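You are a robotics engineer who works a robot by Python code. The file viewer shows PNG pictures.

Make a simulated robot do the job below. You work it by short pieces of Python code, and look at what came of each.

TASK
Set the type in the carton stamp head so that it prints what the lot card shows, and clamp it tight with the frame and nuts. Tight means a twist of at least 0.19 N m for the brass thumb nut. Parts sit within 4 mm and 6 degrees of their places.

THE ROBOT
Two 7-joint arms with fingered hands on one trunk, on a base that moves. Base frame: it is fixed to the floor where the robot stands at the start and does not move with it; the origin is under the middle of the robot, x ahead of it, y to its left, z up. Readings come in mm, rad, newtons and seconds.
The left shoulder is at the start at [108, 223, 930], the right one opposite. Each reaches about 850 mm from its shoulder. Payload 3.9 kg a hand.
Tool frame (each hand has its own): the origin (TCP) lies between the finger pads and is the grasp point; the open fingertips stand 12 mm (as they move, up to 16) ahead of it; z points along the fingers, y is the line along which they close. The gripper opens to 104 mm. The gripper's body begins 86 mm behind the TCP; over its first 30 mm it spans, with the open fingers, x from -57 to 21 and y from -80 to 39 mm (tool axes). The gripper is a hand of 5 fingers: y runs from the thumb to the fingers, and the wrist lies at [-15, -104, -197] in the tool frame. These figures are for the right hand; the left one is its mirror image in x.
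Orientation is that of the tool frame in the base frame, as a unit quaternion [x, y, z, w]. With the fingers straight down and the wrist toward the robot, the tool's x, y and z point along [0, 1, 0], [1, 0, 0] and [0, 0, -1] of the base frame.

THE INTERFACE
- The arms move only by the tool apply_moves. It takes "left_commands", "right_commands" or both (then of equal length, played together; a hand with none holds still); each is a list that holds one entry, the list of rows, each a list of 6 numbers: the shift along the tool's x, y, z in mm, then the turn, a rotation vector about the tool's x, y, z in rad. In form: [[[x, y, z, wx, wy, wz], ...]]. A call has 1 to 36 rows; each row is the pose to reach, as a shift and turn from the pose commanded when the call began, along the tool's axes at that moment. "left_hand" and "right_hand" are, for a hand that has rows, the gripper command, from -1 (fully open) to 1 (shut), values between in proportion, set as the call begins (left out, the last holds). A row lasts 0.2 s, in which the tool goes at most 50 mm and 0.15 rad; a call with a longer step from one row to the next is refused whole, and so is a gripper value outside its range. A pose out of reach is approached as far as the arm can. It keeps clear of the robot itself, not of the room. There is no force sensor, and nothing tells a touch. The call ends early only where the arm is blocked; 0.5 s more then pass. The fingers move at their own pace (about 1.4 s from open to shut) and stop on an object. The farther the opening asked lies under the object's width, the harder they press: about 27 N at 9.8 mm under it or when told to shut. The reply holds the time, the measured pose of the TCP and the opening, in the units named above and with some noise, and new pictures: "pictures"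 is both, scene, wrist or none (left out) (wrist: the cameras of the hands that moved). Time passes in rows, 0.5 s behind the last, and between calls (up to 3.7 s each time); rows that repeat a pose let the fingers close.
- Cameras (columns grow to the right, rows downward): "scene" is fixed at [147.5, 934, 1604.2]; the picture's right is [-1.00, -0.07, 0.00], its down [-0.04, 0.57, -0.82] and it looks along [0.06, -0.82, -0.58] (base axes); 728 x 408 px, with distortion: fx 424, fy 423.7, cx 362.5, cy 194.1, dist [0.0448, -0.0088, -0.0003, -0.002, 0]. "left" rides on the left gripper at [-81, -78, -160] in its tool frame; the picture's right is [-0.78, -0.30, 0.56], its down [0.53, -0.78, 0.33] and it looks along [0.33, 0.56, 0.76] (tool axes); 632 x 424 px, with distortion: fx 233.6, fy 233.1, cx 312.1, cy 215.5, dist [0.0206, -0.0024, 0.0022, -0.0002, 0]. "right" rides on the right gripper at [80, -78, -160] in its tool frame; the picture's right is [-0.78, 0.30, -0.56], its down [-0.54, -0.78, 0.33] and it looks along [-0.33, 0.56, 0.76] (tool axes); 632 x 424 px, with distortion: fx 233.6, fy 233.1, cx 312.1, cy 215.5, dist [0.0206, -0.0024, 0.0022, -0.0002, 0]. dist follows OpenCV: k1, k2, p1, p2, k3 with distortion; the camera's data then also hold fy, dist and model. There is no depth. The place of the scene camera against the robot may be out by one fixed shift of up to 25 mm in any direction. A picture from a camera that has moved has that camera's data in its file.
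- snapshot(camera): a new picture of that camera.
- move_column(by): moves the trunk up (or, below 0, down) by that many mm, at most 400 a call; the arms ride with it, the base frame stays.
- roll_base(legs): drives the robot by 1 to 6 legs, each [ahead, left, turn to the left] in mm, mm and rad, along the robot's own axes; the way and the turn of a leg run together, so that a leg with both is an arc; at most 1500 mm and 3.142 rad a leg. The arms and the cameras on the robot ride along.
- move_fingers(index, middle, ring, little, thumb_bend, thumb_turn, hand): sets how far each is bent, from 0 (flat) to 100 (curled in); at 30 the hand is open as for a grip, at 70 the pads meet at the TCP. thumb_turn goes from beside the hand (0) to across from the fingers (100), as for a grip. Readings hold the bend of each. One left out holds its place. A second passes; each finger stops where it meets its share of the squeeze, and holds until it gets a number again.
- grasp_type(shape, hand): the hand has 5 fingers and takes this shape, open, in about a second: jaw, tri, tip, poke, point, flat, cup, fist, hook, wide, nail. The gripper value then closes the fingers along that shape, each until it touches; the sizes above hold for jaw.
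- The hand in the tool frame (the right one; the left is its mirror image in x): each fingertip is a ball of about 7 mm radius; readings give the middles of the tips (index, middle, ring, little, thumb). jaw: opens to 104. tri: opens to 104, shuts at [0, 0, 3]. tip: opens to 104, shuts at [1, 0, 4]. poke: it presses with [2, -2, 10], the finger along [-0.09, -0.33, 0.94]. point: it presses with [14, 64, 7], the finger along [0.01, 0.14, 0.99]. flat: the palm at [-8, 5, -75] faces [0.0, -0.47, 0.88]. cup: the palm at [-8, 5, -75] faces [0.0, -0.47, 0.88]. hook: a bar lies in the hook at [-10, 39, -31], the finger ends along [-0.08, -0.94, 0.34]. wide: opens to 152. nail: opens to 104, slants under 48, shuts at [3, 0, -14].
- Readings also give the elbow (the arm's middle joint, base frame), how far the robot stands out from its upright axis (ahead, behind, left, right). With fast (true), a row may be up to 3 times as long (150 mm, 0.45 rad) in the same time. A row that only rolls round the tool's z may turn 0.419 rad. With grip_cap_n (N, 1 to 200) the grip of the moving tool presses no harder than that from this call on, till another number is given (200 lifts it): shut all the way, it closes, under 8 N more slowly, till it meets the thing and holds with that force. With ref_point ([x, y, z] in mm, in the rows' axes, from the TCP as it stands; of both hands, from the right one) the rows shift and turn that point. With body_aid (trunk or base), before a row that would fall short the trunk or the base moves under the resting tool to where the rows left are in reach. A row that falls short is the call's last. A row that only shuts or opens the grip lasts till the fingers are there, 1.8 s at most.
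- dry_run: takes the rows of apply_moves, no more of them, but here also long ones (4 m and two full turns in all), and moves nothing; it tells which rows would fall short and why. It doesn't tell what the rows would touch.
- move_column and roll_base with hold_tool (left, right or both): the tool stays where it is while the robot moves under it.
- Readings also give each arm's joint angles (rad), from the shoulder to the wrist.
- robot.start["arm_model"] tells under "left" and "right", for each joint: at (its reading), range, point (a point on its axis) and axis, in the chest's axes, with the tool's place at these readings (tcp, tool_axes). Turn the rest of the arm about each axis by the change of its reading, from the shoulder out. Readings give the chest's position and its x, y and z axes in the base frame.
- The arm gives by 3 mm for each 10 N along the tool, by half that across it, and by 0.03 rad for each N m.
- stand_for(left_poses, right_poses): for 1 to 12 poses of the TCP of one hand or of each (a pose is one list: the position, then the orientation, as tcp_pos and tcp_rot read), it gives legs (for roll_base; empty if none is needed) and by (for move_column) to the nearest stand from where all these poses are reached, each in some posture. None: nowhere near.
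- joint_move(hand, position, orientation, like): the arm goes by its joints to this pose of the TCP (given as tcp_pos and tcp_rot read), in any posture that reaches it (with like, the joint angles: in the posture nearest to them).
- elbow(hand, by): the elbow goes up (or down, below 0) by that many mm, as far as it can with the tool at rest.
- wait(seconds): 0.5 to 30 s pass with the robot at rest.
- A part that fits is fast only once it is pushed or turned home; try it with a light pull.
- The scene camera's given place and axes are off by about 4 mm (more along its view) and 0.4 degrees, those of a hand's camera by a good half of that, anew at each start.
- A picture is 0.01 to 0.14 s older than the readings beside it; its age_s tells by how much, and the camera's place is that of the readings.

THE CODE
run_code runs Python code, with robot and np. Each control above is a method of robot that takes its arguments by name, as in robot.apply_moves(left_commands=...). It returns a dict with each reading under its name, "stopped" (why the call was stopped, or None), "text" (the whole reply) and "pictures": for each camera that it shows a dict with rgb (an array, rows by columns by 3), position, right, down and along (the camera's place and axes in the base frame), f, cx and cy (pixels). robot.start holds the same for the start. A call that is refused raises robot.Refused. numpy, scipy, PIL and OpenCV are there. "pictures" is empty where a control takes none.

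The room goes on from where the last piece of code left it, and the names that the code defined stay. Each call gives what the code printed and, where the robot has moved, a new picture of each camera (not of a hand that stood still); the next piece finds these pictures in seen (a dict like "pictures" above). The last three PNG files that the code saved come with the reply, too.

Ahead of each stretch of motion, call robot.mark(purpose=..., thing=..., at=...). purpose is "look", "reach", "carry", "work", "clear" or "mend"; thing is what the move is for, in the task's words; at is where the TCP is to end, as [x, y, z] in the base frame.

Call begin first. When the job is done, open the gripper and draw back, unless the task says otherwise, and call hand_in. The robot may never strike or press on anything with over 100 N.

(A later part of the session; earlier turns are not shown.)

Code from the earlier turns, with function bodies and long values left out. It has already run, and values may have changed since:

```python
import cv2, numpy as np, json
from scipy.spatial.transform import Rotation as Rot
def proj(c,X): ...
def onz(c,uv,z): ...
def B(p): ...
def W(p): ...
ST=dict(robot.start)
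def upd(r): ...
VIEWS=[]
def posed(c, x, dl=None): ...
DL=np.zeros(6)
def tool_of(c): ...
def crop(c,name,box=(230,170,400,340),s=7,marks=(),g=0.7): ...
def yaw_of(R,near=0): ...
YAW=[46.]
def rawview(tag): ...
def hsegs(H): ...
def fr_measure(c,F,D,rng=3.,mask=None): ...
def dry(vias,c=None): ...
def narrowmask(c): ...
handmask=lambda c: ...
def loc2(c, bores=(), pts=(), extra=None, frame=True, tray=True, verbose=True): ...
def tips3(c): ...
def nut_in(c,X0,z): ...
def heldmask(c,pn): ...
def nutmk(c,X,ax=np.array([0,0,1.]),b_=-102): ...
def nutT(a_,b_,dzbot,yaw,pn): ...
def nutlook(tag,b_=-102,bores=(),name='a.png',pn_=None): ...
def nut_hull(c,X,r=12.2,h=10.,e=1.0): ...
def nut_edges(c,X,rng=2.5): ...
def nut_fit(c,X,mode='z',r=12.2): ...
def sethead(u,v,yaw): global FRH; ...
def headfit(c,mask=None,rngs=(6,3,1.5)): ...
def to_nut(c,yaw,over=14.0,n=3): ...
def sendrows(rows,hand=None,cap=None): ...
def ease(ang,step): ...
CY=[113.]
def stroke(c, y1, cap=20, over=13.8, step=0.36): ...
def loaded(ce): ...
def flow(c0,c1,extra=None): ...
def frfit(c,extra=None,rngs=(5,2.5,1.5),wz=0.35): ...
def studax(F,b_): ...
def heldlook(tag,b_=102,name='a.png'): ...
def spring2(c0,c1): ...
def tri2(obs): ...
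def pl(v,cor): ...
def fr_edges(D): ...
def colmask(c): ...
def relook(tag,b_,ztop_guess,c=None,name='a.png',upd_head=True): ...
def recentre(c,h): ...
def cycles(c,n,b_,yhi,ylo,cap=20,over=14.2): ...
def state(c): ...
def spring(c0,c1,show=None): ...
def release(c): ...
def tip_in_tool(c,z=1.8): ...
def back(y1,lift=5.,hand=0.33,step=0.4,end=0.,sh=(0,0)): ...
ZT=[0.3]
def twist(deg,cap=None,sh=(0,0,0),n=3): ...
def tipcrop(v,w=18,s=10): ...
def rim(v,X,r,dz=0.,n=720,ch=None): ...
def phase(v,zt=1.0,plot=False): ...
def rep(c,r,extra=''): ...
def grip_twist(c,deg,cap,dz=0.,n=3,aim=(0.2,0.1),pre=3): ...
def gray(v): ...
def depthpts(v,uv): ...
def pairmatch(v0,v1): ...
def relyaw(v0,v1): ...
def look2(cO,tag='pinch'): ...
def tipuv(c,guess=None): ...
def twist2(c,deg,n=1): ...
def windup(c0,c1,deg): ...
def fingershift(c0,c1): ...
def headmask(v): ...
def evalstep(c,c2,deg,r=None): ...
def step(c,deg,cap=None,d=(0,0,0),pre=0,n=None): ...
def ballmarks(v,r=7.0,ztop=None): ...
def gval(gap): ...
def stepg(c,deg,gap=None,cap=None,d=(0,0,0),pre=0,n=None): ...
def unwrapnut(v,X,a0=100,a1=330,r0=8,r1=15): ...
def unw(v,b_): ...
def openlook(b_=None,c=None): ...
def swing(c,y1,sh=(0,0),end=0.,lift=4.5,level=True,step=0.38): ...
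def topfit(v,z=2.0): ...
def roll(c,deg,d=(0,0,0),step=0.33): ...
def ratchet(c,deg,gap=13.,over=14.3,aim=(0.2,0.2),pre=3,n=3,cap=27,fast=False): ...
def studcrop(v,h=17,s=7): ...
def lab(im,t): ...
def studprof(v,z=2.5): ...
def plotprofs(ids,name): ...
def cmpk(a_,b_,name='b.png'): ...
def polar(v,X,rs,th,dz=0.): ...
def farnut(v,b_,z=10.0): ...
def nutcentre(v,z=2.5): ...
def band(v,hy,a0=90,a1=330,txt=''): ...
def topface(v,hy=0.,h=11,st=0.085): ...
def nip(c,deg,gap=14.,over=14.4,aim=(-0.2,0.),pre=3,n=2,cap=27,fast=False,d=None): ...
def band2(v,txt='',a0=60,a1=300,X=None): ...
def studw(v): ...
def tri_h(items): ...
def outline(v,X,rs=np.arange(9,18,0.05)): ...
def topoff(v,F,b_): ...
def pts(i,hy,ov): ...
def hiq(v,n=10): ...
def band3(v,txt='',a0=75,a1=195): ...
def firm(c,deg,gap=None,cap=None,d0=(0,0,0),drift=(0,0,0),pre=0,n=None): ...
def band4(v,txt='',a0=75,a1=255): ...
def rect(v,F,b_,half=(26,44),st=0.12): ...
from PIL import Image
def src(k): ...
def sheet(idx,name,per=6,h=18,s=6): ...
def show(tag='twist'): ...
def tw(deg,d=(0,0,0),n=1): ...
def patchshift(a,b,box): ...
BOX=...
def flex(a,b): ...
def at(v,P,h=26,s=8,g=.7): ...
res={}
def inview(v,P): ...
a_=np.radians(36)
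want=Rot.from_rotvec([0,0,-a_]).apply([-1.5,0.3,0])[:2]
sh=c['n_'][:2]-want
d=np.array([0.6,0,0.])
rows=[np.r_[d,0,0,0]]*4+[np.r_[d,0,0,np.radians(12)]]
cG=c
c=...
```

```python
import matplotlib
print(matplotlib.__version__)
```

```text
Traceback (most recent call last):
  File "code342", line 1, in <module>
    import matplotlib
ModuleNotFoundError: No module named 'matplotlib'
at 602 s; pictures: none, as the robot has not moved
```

```python
from PIL import ImageDraw
def tipdata(idx):
    out=[]
    for i in idx:
        v=VIEWS[i]; T=v['tips'][[0,1,4]]; sp=(T[0,1]+T[1,1])/2-T[2,1]
        if sp>45 or sp<15 or 'tp' not in v: continue
        ov=res[i][0] if i in res and res[i][2]>10 else 13.5
        n_=tip_in_tool(v,ov-12.2)[1]; y=yaw_of(v['R'],20)
        hd=(v['F'][3]+90) if 'F' in v and v['F'] is not None and abs(v['F'][3]+90)<8 else 0
        for k in range(3):
            d=T[k,:2]-n_[:2]; w=B(v['R']@np.r_[d,0]); out.append((i,k,(np.degrees(np.arctan2(w[1],w[0]))-hd)%360,np.hypot(*d),T[k,2],ov))
    return np.array(out)
D1=tipdata(range(236,287)); D2=tipdata(range(202,234))
im=Image.new('RGB',(1460,760),'white'); dr=ImageDraw.Draw(im)
for j,D in enumerate((D1,D2)):
    y0=360+j*380
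    for a in range(0,361,15): dr.line([(10+a*4,y0),(10+a*4,y0-340)],fill=(225,225,225) if a%45 else (170,170,170)); dr.text((10+a*4,y0),str(a),fill='black')
    for rr in range(11,23): dr.line([(10,y0-(rr-11)*30),(1450,y0-(rr-11)*30)],fill=(225,225,225)); dr.text((0,y0-(rr-11)*30),str(rr),fill='black')
    for i,k,a,d,z,ov in D:
        x,y=10+a*4,y0-(d-11)*30; col=['red','green','blue'][int(k)]; dr.ellipse([x-3,y-3,x+3,y+3],fill=col); dr.text((x+3,y-10),str(int(i))[1:],fill=col)
im.save('a.png')
for i in (155,156,157,158): print(i,VIEWS[i]['tips'].tolist())
```

```text
155 [[9.1, 59.4, 3.3], [-8.4, 58.9, 4.6], [-25.2, -6.8, -55.9], [-36.3, -8.3, -61.8], [0.7, -60.0, 0.7]]
156 [[8.6, 52.9, 2.5], [-8.4, 53.3, 3.9], [-25.5, -6.6, -58.4], [-36.1, -7.5, -64.4], [-0.3, -53.4, 2.0]]
157 [[8.6, 52.9, 2.5], [-8.4, 53.3, 3.9], [-24.6, -4.7, -65.2], [-36.7, -6.1, -69.8], [2.1, -53.3, 3.6]]
158 [[9.2, 57.8, 2.6], [-7.9, 58.8, 4.2], [-25.6, -6.8, -55.7], [-36.5, -8.0, -61.7], [0.0, -58.6, 2.8]]
at 602 s; pictures: a.png
```

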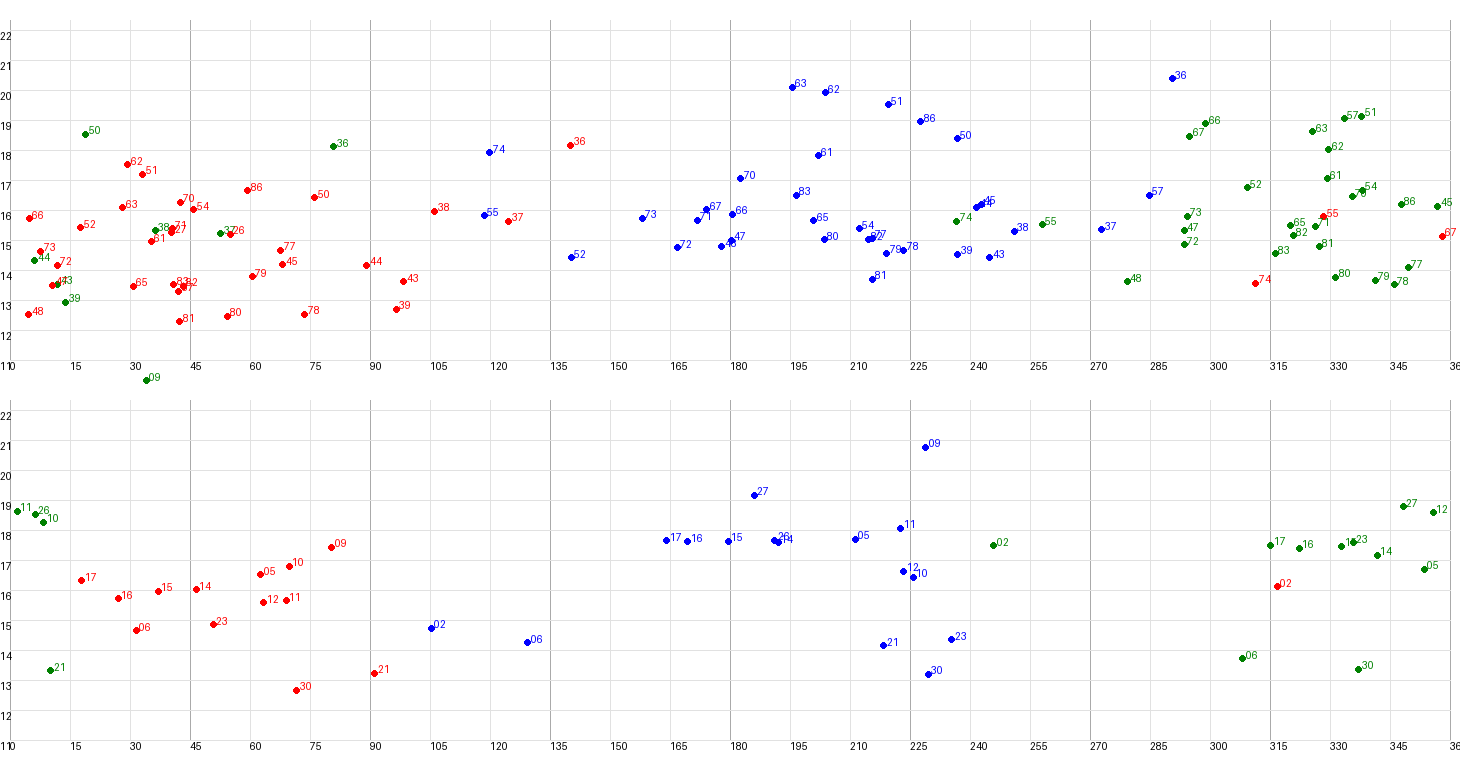

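```python
ims=[]
for i in (142,199,216,286,277,281,239,230):
    v=dict(VIEWS[i])
    if 'tp' not in v: v.update(posed(v,np.zeros(6),DL)); v['tp'],v['tR']=tool_of(v)
    P=v['tp']+v['tips'][[0,1,4]]@v['tR'].T; mk=[]
    for p,rr in zip(P,(6.3,6.3,8.0)):
        e=p-v['position']; e/=np.linalg.norm(e); a=np.cross(e,[0,0,1.]); a/=np.linalg.norm(a); b=np.cross(e,a); t=np.linspace(0,2*np.pi,40)[:,None]
        mk.append(proj(v,p+rr*(np.cos(t)*a+np.sin(t)*b)))
    ims.append(lab(crop(v,None,box=(282,222,336,288),s=7,g=.65,marks=mk),str(i)))
Image.fromarray(np.vstack([np.hstack(ims[:4]),np.hstack(ims[4:])])).save('a.png')
```

```text
at 602 s; pictures: a.png
```

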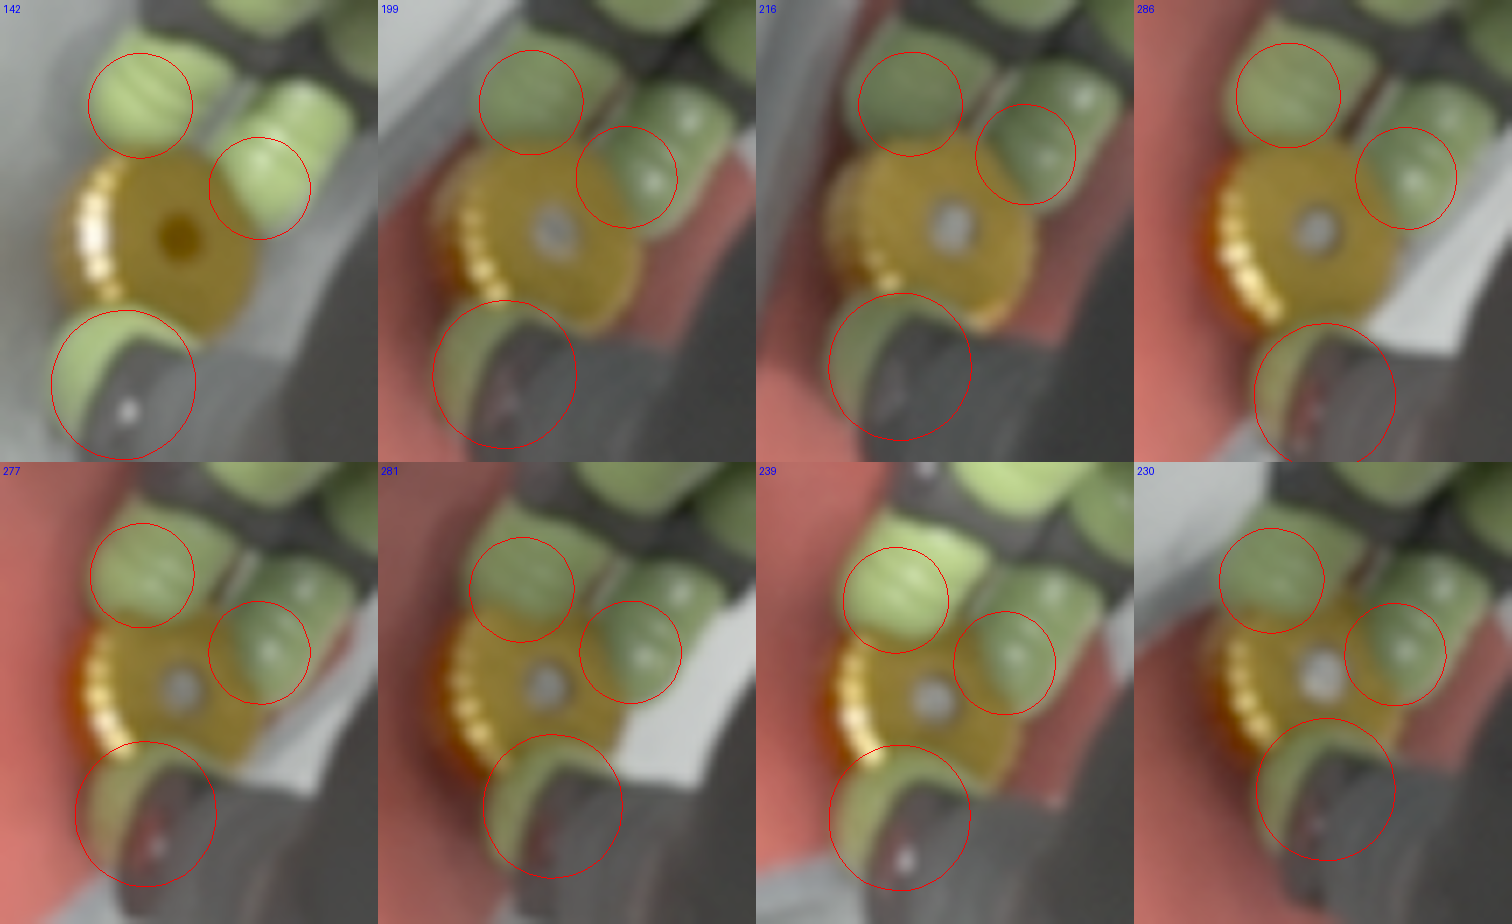

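```python
robot.mark(purpose='mend',thing='brass thumb nut',at=[float(x) for x in c['tcp']+np.array([0,0,14.])])
r=sendrows([np.r_[-2.5,1.5,-5,0,0,0],np.r_[-3,2,-14.5,0,0,0]])
a_=np.radians(-12)
r=sendrows([np.r_[4,-2.5,-0.5,0,0,a_*.5],np.r_[11,-7,-0.5,0,0,a_]],0.33); CY[0]=YAW[0]=24
c=rawview('hover nut R'); print(r['time_s'],B(c['tcp']).round(1),c['tips'][[0,1,4]].tolist())
Image.fromarray(c['rgb'].astype(np.uint8)).resize((1264,848),Image.LANCZOS).save('b.png')
```

```text
604.3 [448.2 157.8 910.3] [[9.0, 23.6, 3.2], [-9.0, 24.2, 4.0], [-0.2, -25.0, 2.8]]
at 604 s; pictures: scene, right, b.png
```

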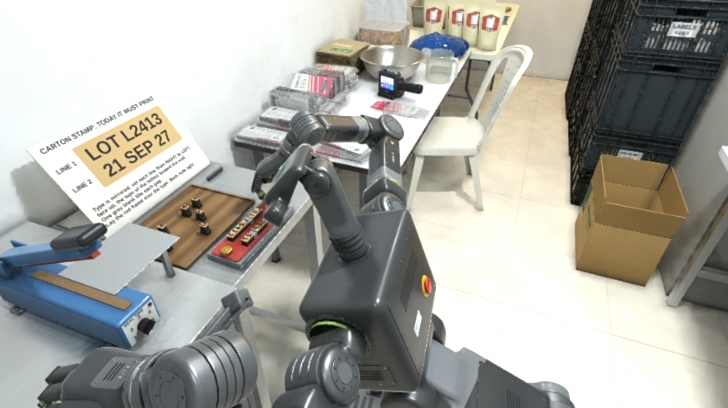

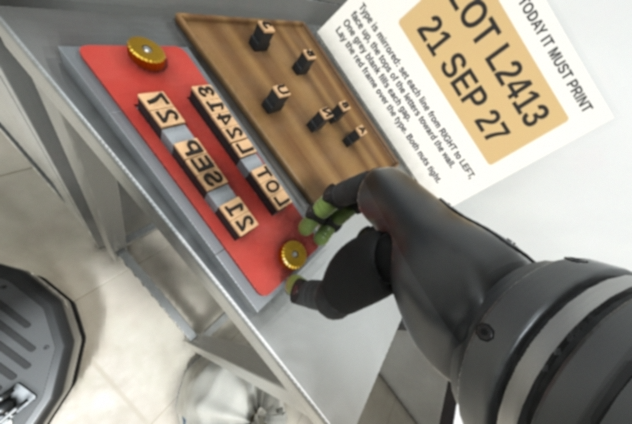

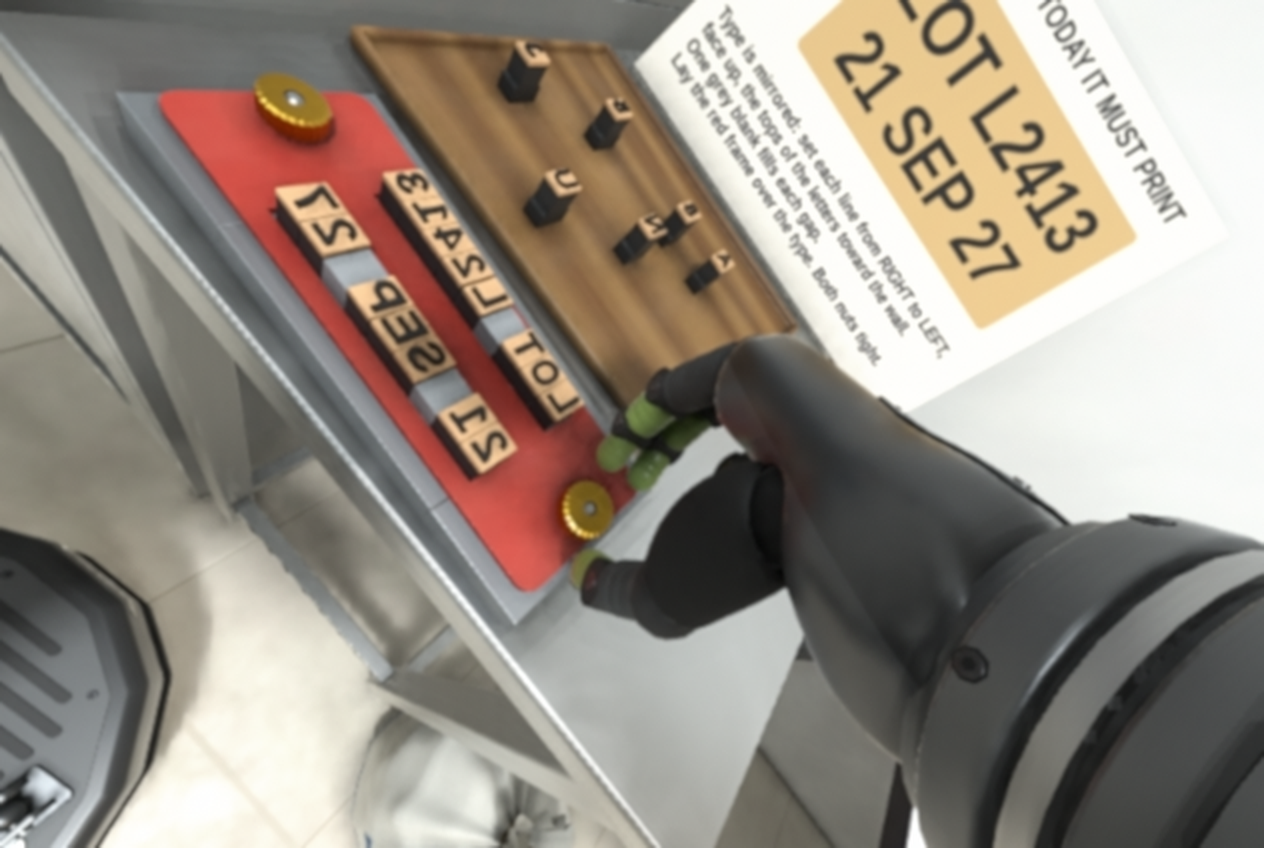

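```python
c=hiq(c,8)
uv=tipuv(c,(294,254)); Xs=np.array(onz(c,uv,882.3+12.2)).ravel(); print('stud R',B(Xs).round(1))
u1,v1=B(Xs)[:2]; yaw=np.degrees(np.arctan2(-(453.7-u1),204)); print(yaw)
sethead((u1+453.7)/2,v1+102,yaw)
for k in range(2):
    F,M=frfit(c,colmask(c),(5,3,1.5),0.05); sethead(F[0]+.2,F[1]+.2,F[3]+90)
c['F']=F; ax=studax(F,-102); print('over',c['tp'][2]-F[2],'axis in tool',(c['tR'].T@(ax+[0,0,8]-c['tp'])).round(2))
ZT[0]=c['tp'][2]-F[2]-12.2; Xs=np.array(onz(c,uv,F[2]+12.2)).ravel(); n_=c['tR'].T@(Xs-c['tp']); print('stud tip in tool',n_.round(2),B(c['tR'][:,2]).round(4))
```

```text
stud R [448.4 164.2 894.5]
-1.4895996432262693
frame [450.85 267.21 881.91 -91.41] 45 sd [0.08 0.08 0.1  0.04] rms 0.08
frame [450.85 267.21 881.91 -91.41] 45 sd [0.08 0.08 0.1  0.04] rms 0.08
over 27.347077821143557 axis in tool [ 6.18  3.07 19.32]
stud tip in tool [ 4.95  2.6  15.13] [ 0.001 -0.004 -1.   ]
at 604 s; pictures: none, as the robot has not moved
```

```python
robot.mark(purpose='reach',thing='brass thumb nut',at=[float(x) for x in Xs+np.array([0,0,1.8])])
a_=np.radians(-12); lv=np.cross([0,0,1.],c['tR'].T@np.array([0,0,-1.]))
d=np.r_[n_[:2]-[-0.2,0.1],ZT[0]-1.85]
rows=[np.r_[d[:2]*.7,3,lv[:2]*.5,a_*.5],np.r_[d[:2],9,lv[:2],a_],np.r_[d,lv[:2],a_]]
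r=sendrows(rows); CY[0]=YAW[0]=36
c=openlook(); c=hiq(c,8); cO=c; TR=[c]; print(studw(c),'lag',yaw_of(c['R'],36)-36, ST['right_bend'])
```

```text
frame [451.51 267.43 882.59 -91.47] 39 sd [0.09 0.13 0.12 0.04] rms 0.07
over frame 13.95 stud axis in tool [0.72 0.75] stud tip [-0.09 -0.1 ] knurl 11.8 5.4 3.3 tool z [-0.005 -0.    -1.   ] [[9.0, 23.6, 3.2], [-9.0, 24.2, 4.0], [-0.2, -25.0, 2.8]]
(np.float64(4.65), 77) lag 0.23199145303156143 [57.0, 57.0, 95.0, 97.0, 57.0, 100.0]
at 605 s; pictures: scene, right, a.png
```

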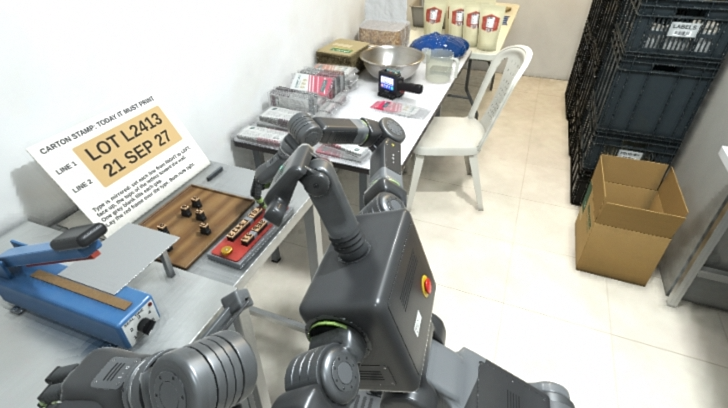

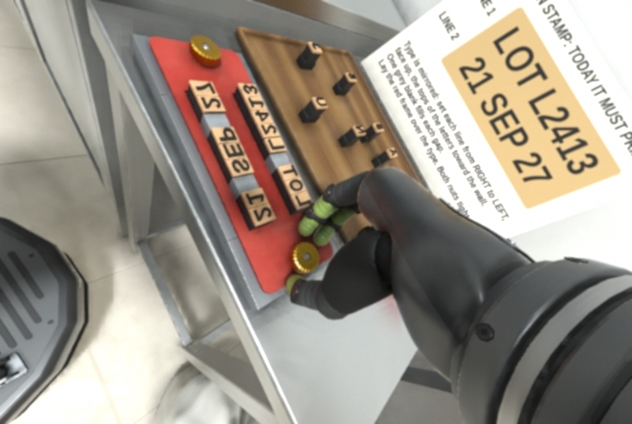

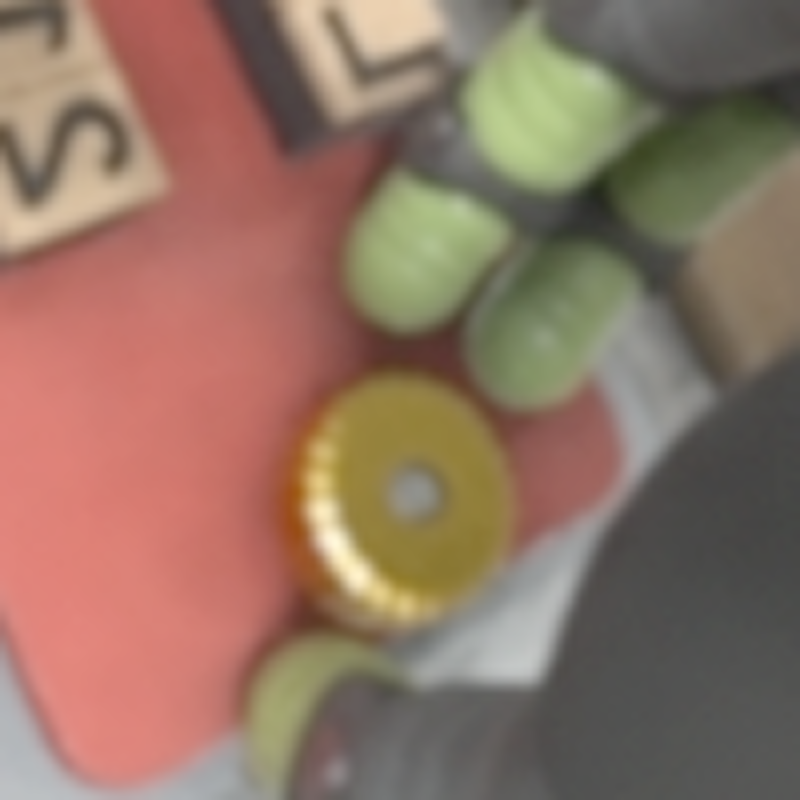

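```python
robot.mark(purpose='work',thing='brass thumb nut',at=[float(x) for x in c['tcp']])
r=upd(robot.move_fingers(index=65,middle=65,thumb_bend=63.5,hand='right')); print(r['text'][:300])
c=show('grip'); cG=c; spring(cO,c)
```

```text
time_s: 606.5
left_tcp_pos: [482.9, 678.0, 1077.1]
left_tcp_rot: [0.76, 0.626, 0.111, 0.133]
left_finger_gap: 103.6
left_shape: jaw
left_bend: [30.0, 30.0, 30.0, 30.0, 30.0, 97.0]
left_fingertips: [[-6.5, 57.4, 2.6], [10.3, 58.9, 3.7], [28.0, 59.7, 0.4], [43.2, 57.3, -19.8], [0.1, -59.3, 1.6]]
left_
t 606.5 cmd 36 B [448.4 165.2 896.4] tips [[5.7, 14.0, 3.6], [-11.5, 13.4, 3.9], [-0.3, -17.5, 3.3]] span 31.2 gap 17.7 bend [65.0, 65.0, 95.0, 96.0, 61.0, 100.0] nut [-0.6 -0.9] lag 0.23 (np.float64(4.97), 51) 
n 259 near 30 turn deg (u,v,z) [0.116 0.015 0.049] TCP shift [0.   0.52 0.48] sd [0.01 0.01 0.01 0.07 0.1  0.05] mad 0.06 -> twist -0.03 N m
at 607 s; pictures: scene, right, b.png, a.png
```

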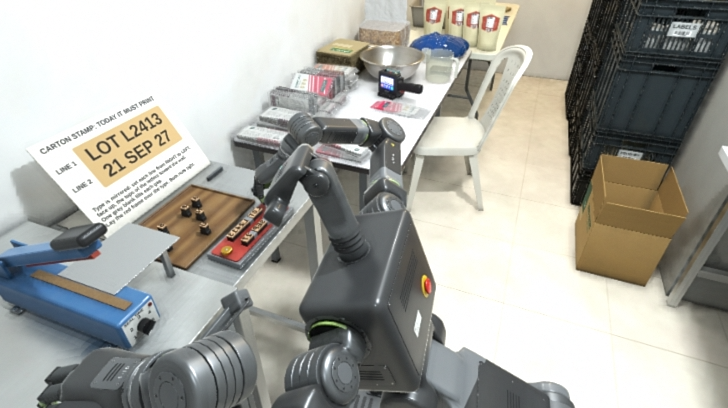

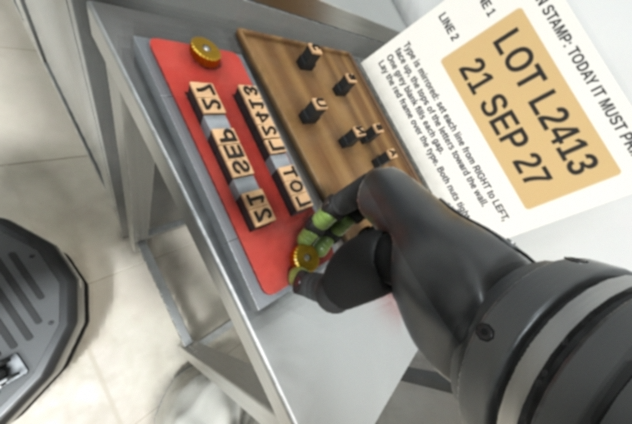

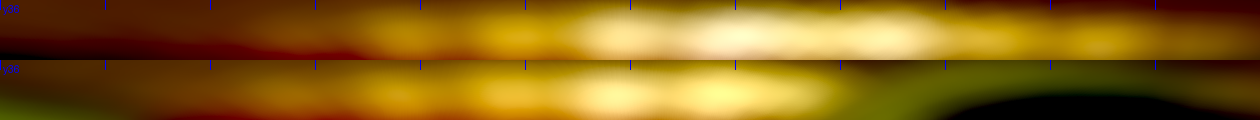

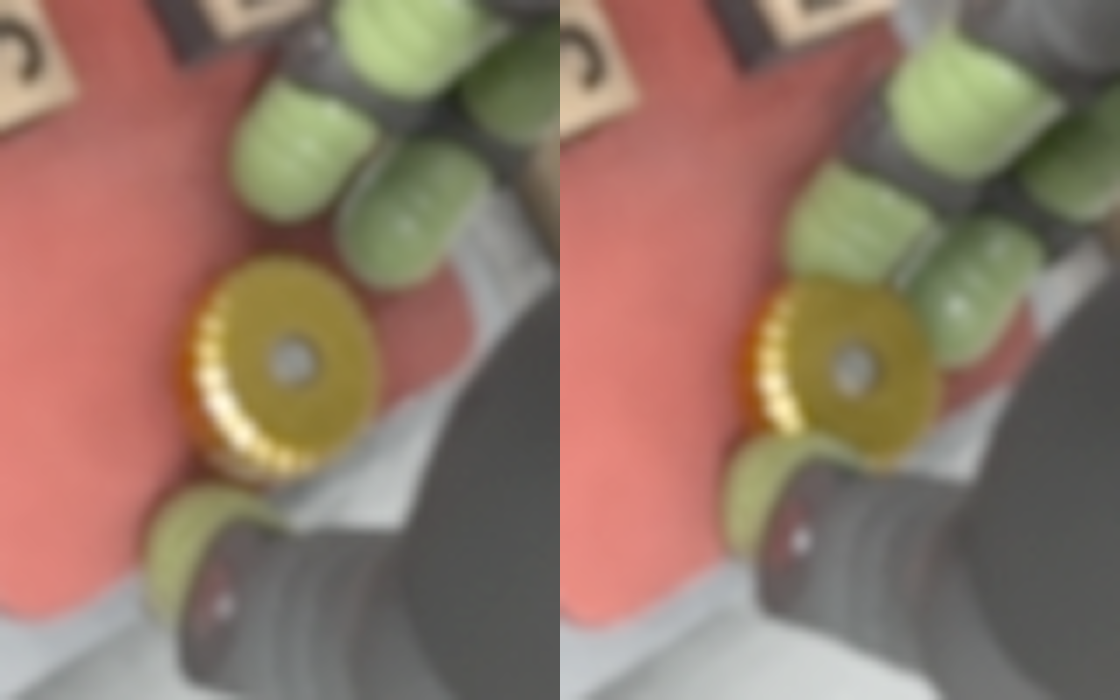

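```python
BOX['index']=(296,228,320,245); BOX['thumb']=(288,267,318,292); BOX.pop('hand',None)
for k in range(2):
    cp=c; c=tw(8); flex(cG,c); windup(cp,c,8)
```

```text
t 607.2 cmd 28 B [448.2 165.3 895.9] tips [[5.7, 14.0, 3.6], [-11.2, 13.7, 4.2], [-0.8, -17.4, 1.8]] span 31.2 gap 17.8 bend [65.0, 65.0, 95.0, 96.0, 62.0, 100.0] nut [-0.9 -0.4] lag 0.14 (np.float64(5.48), 54) 
{'index': [0.71, 0.65], 'index2': [1.71, 1.02], 'middle': [0.05, 0.54], 'thumb': [-1.57, -0.61]}
      wind-up -0.04 deg (-0.03 / -0.07)
t 608.1 cmd 20 B [448.8 165.2 896.2] tips [[6.8, 13.7, 2.8], [-11.2, 13.7, 4.2], [-0.8, -18.6, 2.2]] span 32.3 gap 17.8 bend [66.0, 65.0, 95.0, 96.0, 62.0, 100.0] nut [-0.9 -0.9] lag 0.27 (np.float64(5.1), 41) 
{'index': [0.63, 0.53], 'index2': [0.6, 0.56], 'middle': [0.06, 0.36], 'thumb': [-1.69, -1.19]}
      wind-up +0.23 deg (0.20 / 0.26)
at 608 s; pictures: scene, right, b.png, a.png
```

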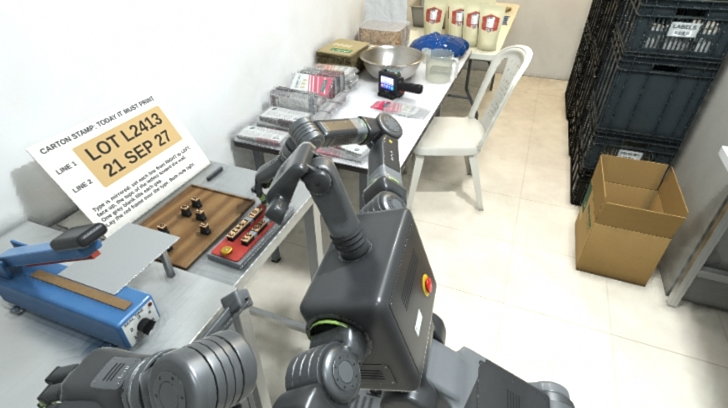

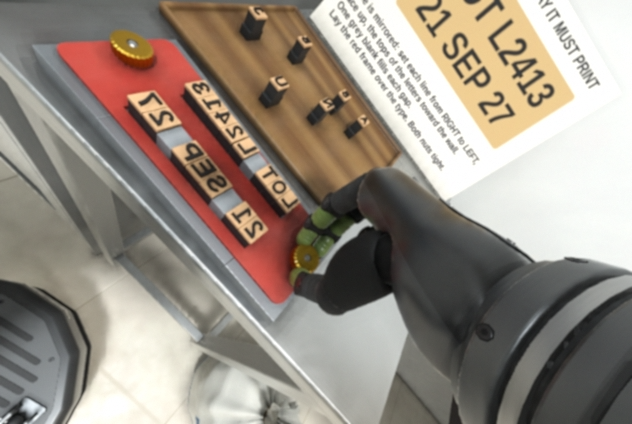

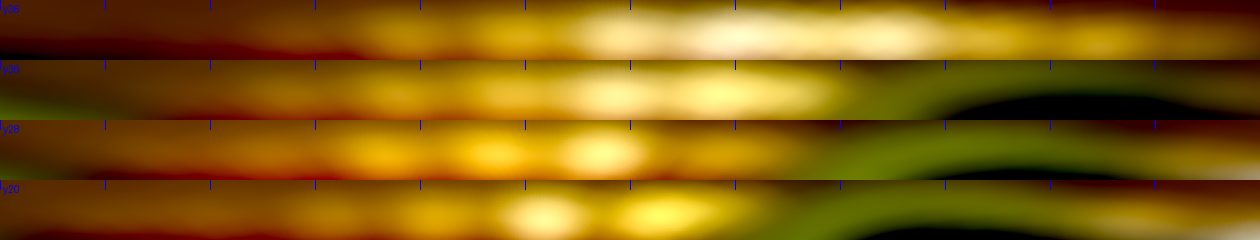

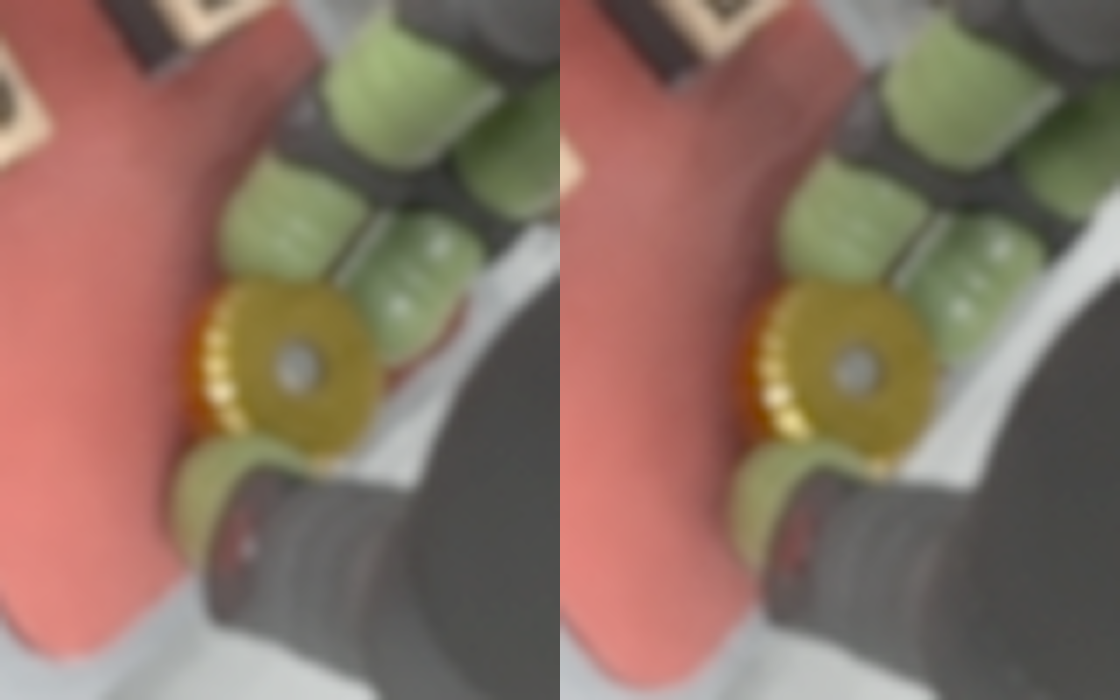

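```python
for k in range(3):
    cp=c; c=tw(12); flex(cG,c); windup(cp,c,12)
    if abs(c['n_'][0])>2.5 or c['tips'][4,0]<-5: break
```

```text
t 608.9 cmd 8 B [448.7 164.9 896. ] tips [[6.6, 14.1, 2.9], [-11.2, 13.7, 4.2], [-0.5, -18.3, 2.1]] span 32.2 gap 18.1 bend [66.0, 65.0, 95.0, 96.0, 62.0, 100.0] nut [-1.1 -0.3] lag 0.18 (np.float64(4.82), 60) 
{'index': [1.19, 0.67], 'index2': [0.01, 0.79], 'middle': [0.64, 0.77], 'thumb': [-1.81, -1.26]}
      wind-up -0.00 deg (-0.09 / 0.26)
t 609.5 cmd -4 B [448.7 165.  896. ] tips [[6.6, 14.1, 2.9], [-11.2, 13.7, 4.2], [-0.5, -18.3, 2.1]] span 32.2 gap 17.7 bend [65.0, 65.0, 95.0, 96.0, 62.0, 100.0] nut [-1.4 -0.2] lag 0.08 (np.float64(4.49), 46) 
{'index': [0.66, 0.8], 'index2': [0.3, 0.76], 'middle': [0.67, 1.12], 'thumb': [-1.97, -1.08]}
      wind-up -0.21 deg (-0.22 / -0.20)
t 610.2 cmd -16 B [449.8 164.5 894.3] tips [[6.9, 13.7, 4.4], [-11.2, 13.7, 4.2], [-0.5, -18.3, 2.1]] span 32.0 gap 17.6 bend [65.0, 65.0, 95.0, 96.0, 62.0, 100.0] nut [-1.2 -0.2] lag -0.05 (np.float64(4.08), 67) 
{'index': [3.27, 0.1], 'index2': [0.05, 0.83], 'middle': [0.06, 1.24], 'thumb': [-1.84, -0.82]}
      wind-up -0.21 deg (-0.23 / -0.18)
at 610 s; pictures: scene, right, b.png, a.png
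```

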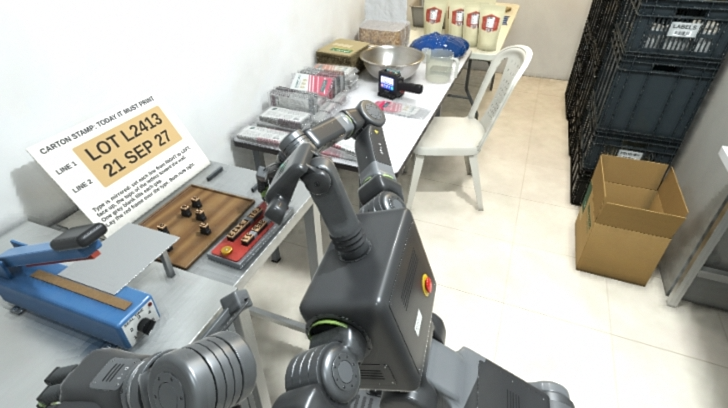

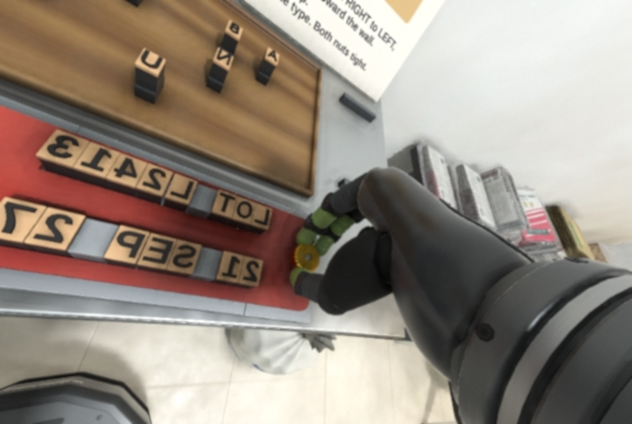

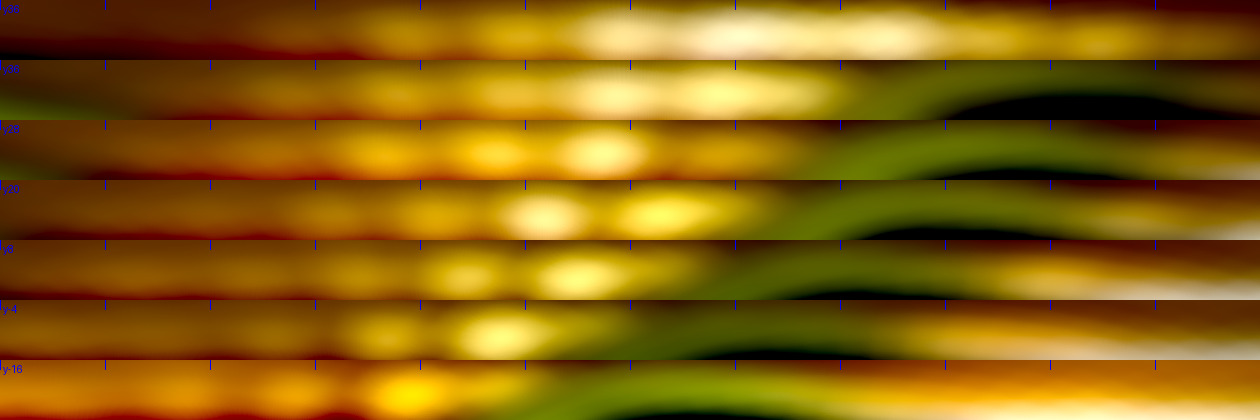

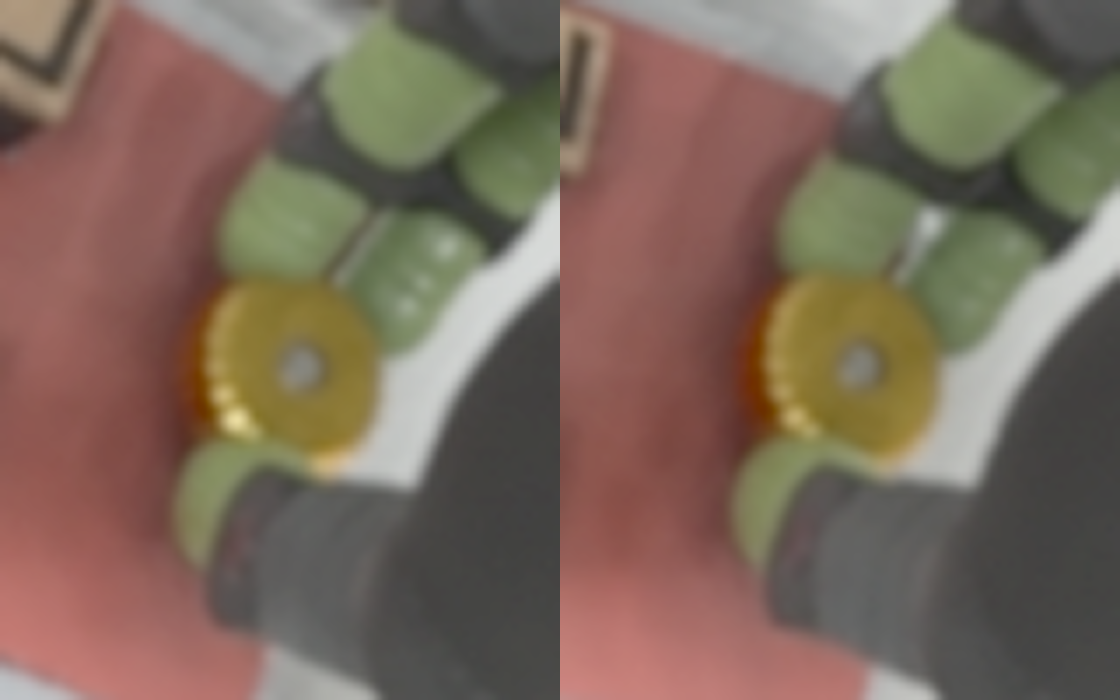

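```python
for deg in (32,32):
    cp=c; c=tw(deg,n=2); flex(cG,c)
    if abs(c['n_'][0])>2.5 or c['tips'][4,0]<-4: break
```

```text
t 611.1 cmd -48 B [447.8 164.8 898.1] tips [[4.7, 14.8, 5.0], [-11.8, 13.8, 5.4], [0.1, -17.5, 4.4]] span 31.8 gap 18.3 bend [62.0, 64.0, 95.0, 96.0, 67.0, 100.0] nut [0.9 0. ] lag 0.01 (np.float64(4.01), 92) 
{'index': [-1.23, -0.11], 'index2': [-1.86, -1.77], 'middle': [1.14, 1.16], 'thumb': [-0.33, 2.61]}
t 612.2 cmd -80 B [449.9 163.9 895.9] tips [[5.6, 13.1, 5.2], [-10.4, 14.0, 4.5], [-0.1, -17.1, 3.2]] span 30.7 gap 15.9 bend [65.0, 65.0, 95.0, 96.0, 64.0, 100.0] nut [0.  0.8] lag -0.02 (np.float64(3.29), 87) 
{'index': [-0.94, -0.39], 'index2': [-2.04, -1.54], 'middle': [0.6, 1.21], 'thumb': [-0.35, 1.82]}
at 612 s; pictures: scene, right, b.png, a.png
```

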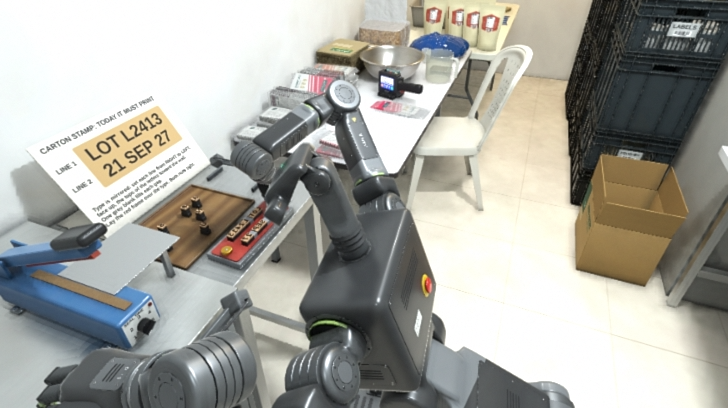

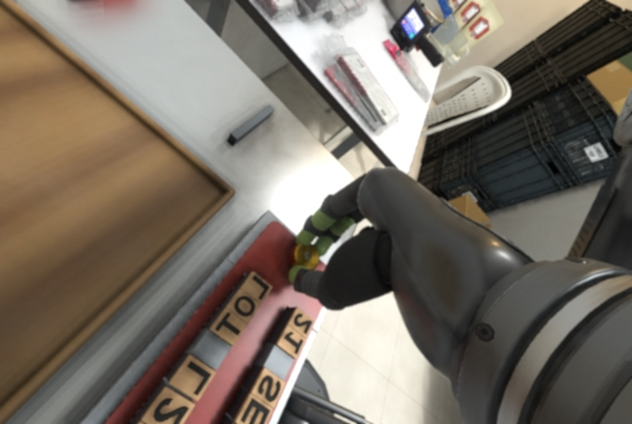

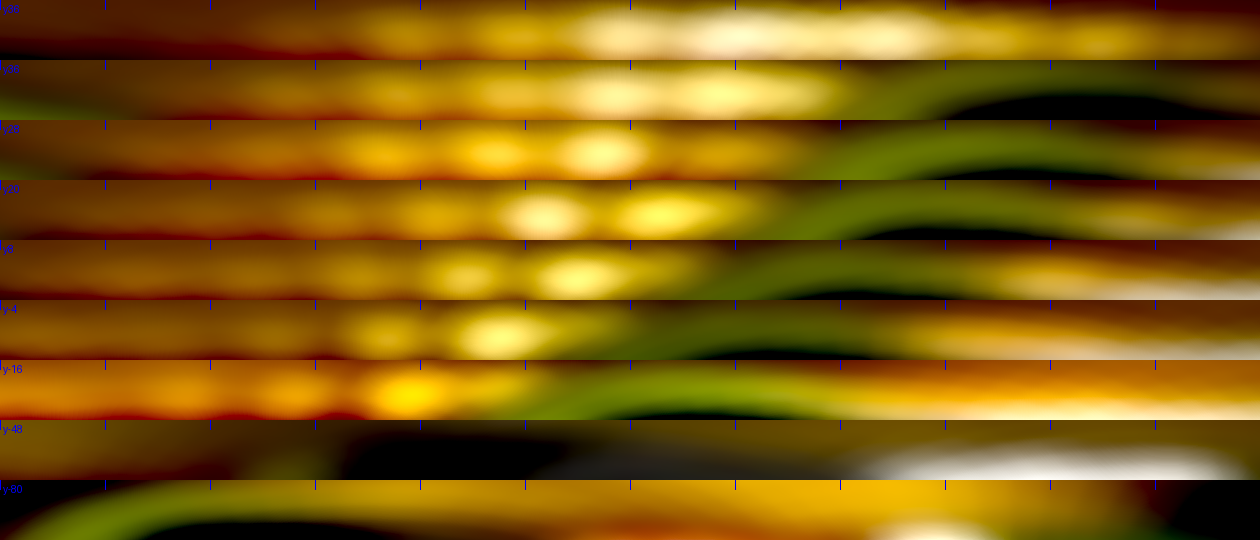

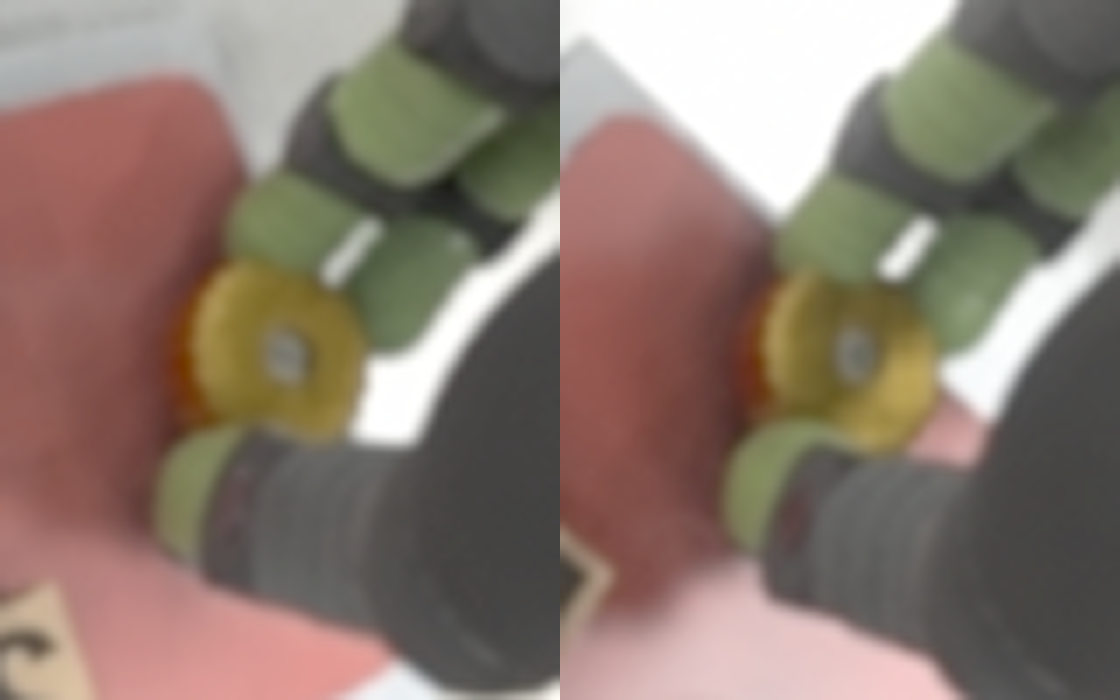

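```python
c=swing(c,96,sh=(-0.3,0.3),end=0.,lift=4.0)
c=hiq(c,8); cO=c; TR=[c]; print(studw(c))
Image.fromarray(np.hstack([lab(studcrop(v,h=19,s=10),t_) for v,t_ in ((VIEWS[249],'249'),(VIEWS[256],'256'),(c,'now'),(VIEWS[204],'nut2'))])).save('b.png')
```

```text
swing t 615.3 13 rows None lev [-0.     0.001  0.   ]
frame [449.7  266.43 881.61 -91.45] 67 sd [0.07 0.11 0.14 0.06] rms 0.10
over frame 14.96 stud axis in tool [-1.04  1.79] stud tip [-0.23  0.35] knurl 1.5 10.5 3.2 tool z [-0.001  0.001 -1.   ] [[9.4, 24.5, 3.9], [-9.6, 24.6, 4.0], [-0.1, -26.9, 2.9]]
(np.float64(6.39), 53)
at 615 s; pictures: scene, right, a.png, b.png
```

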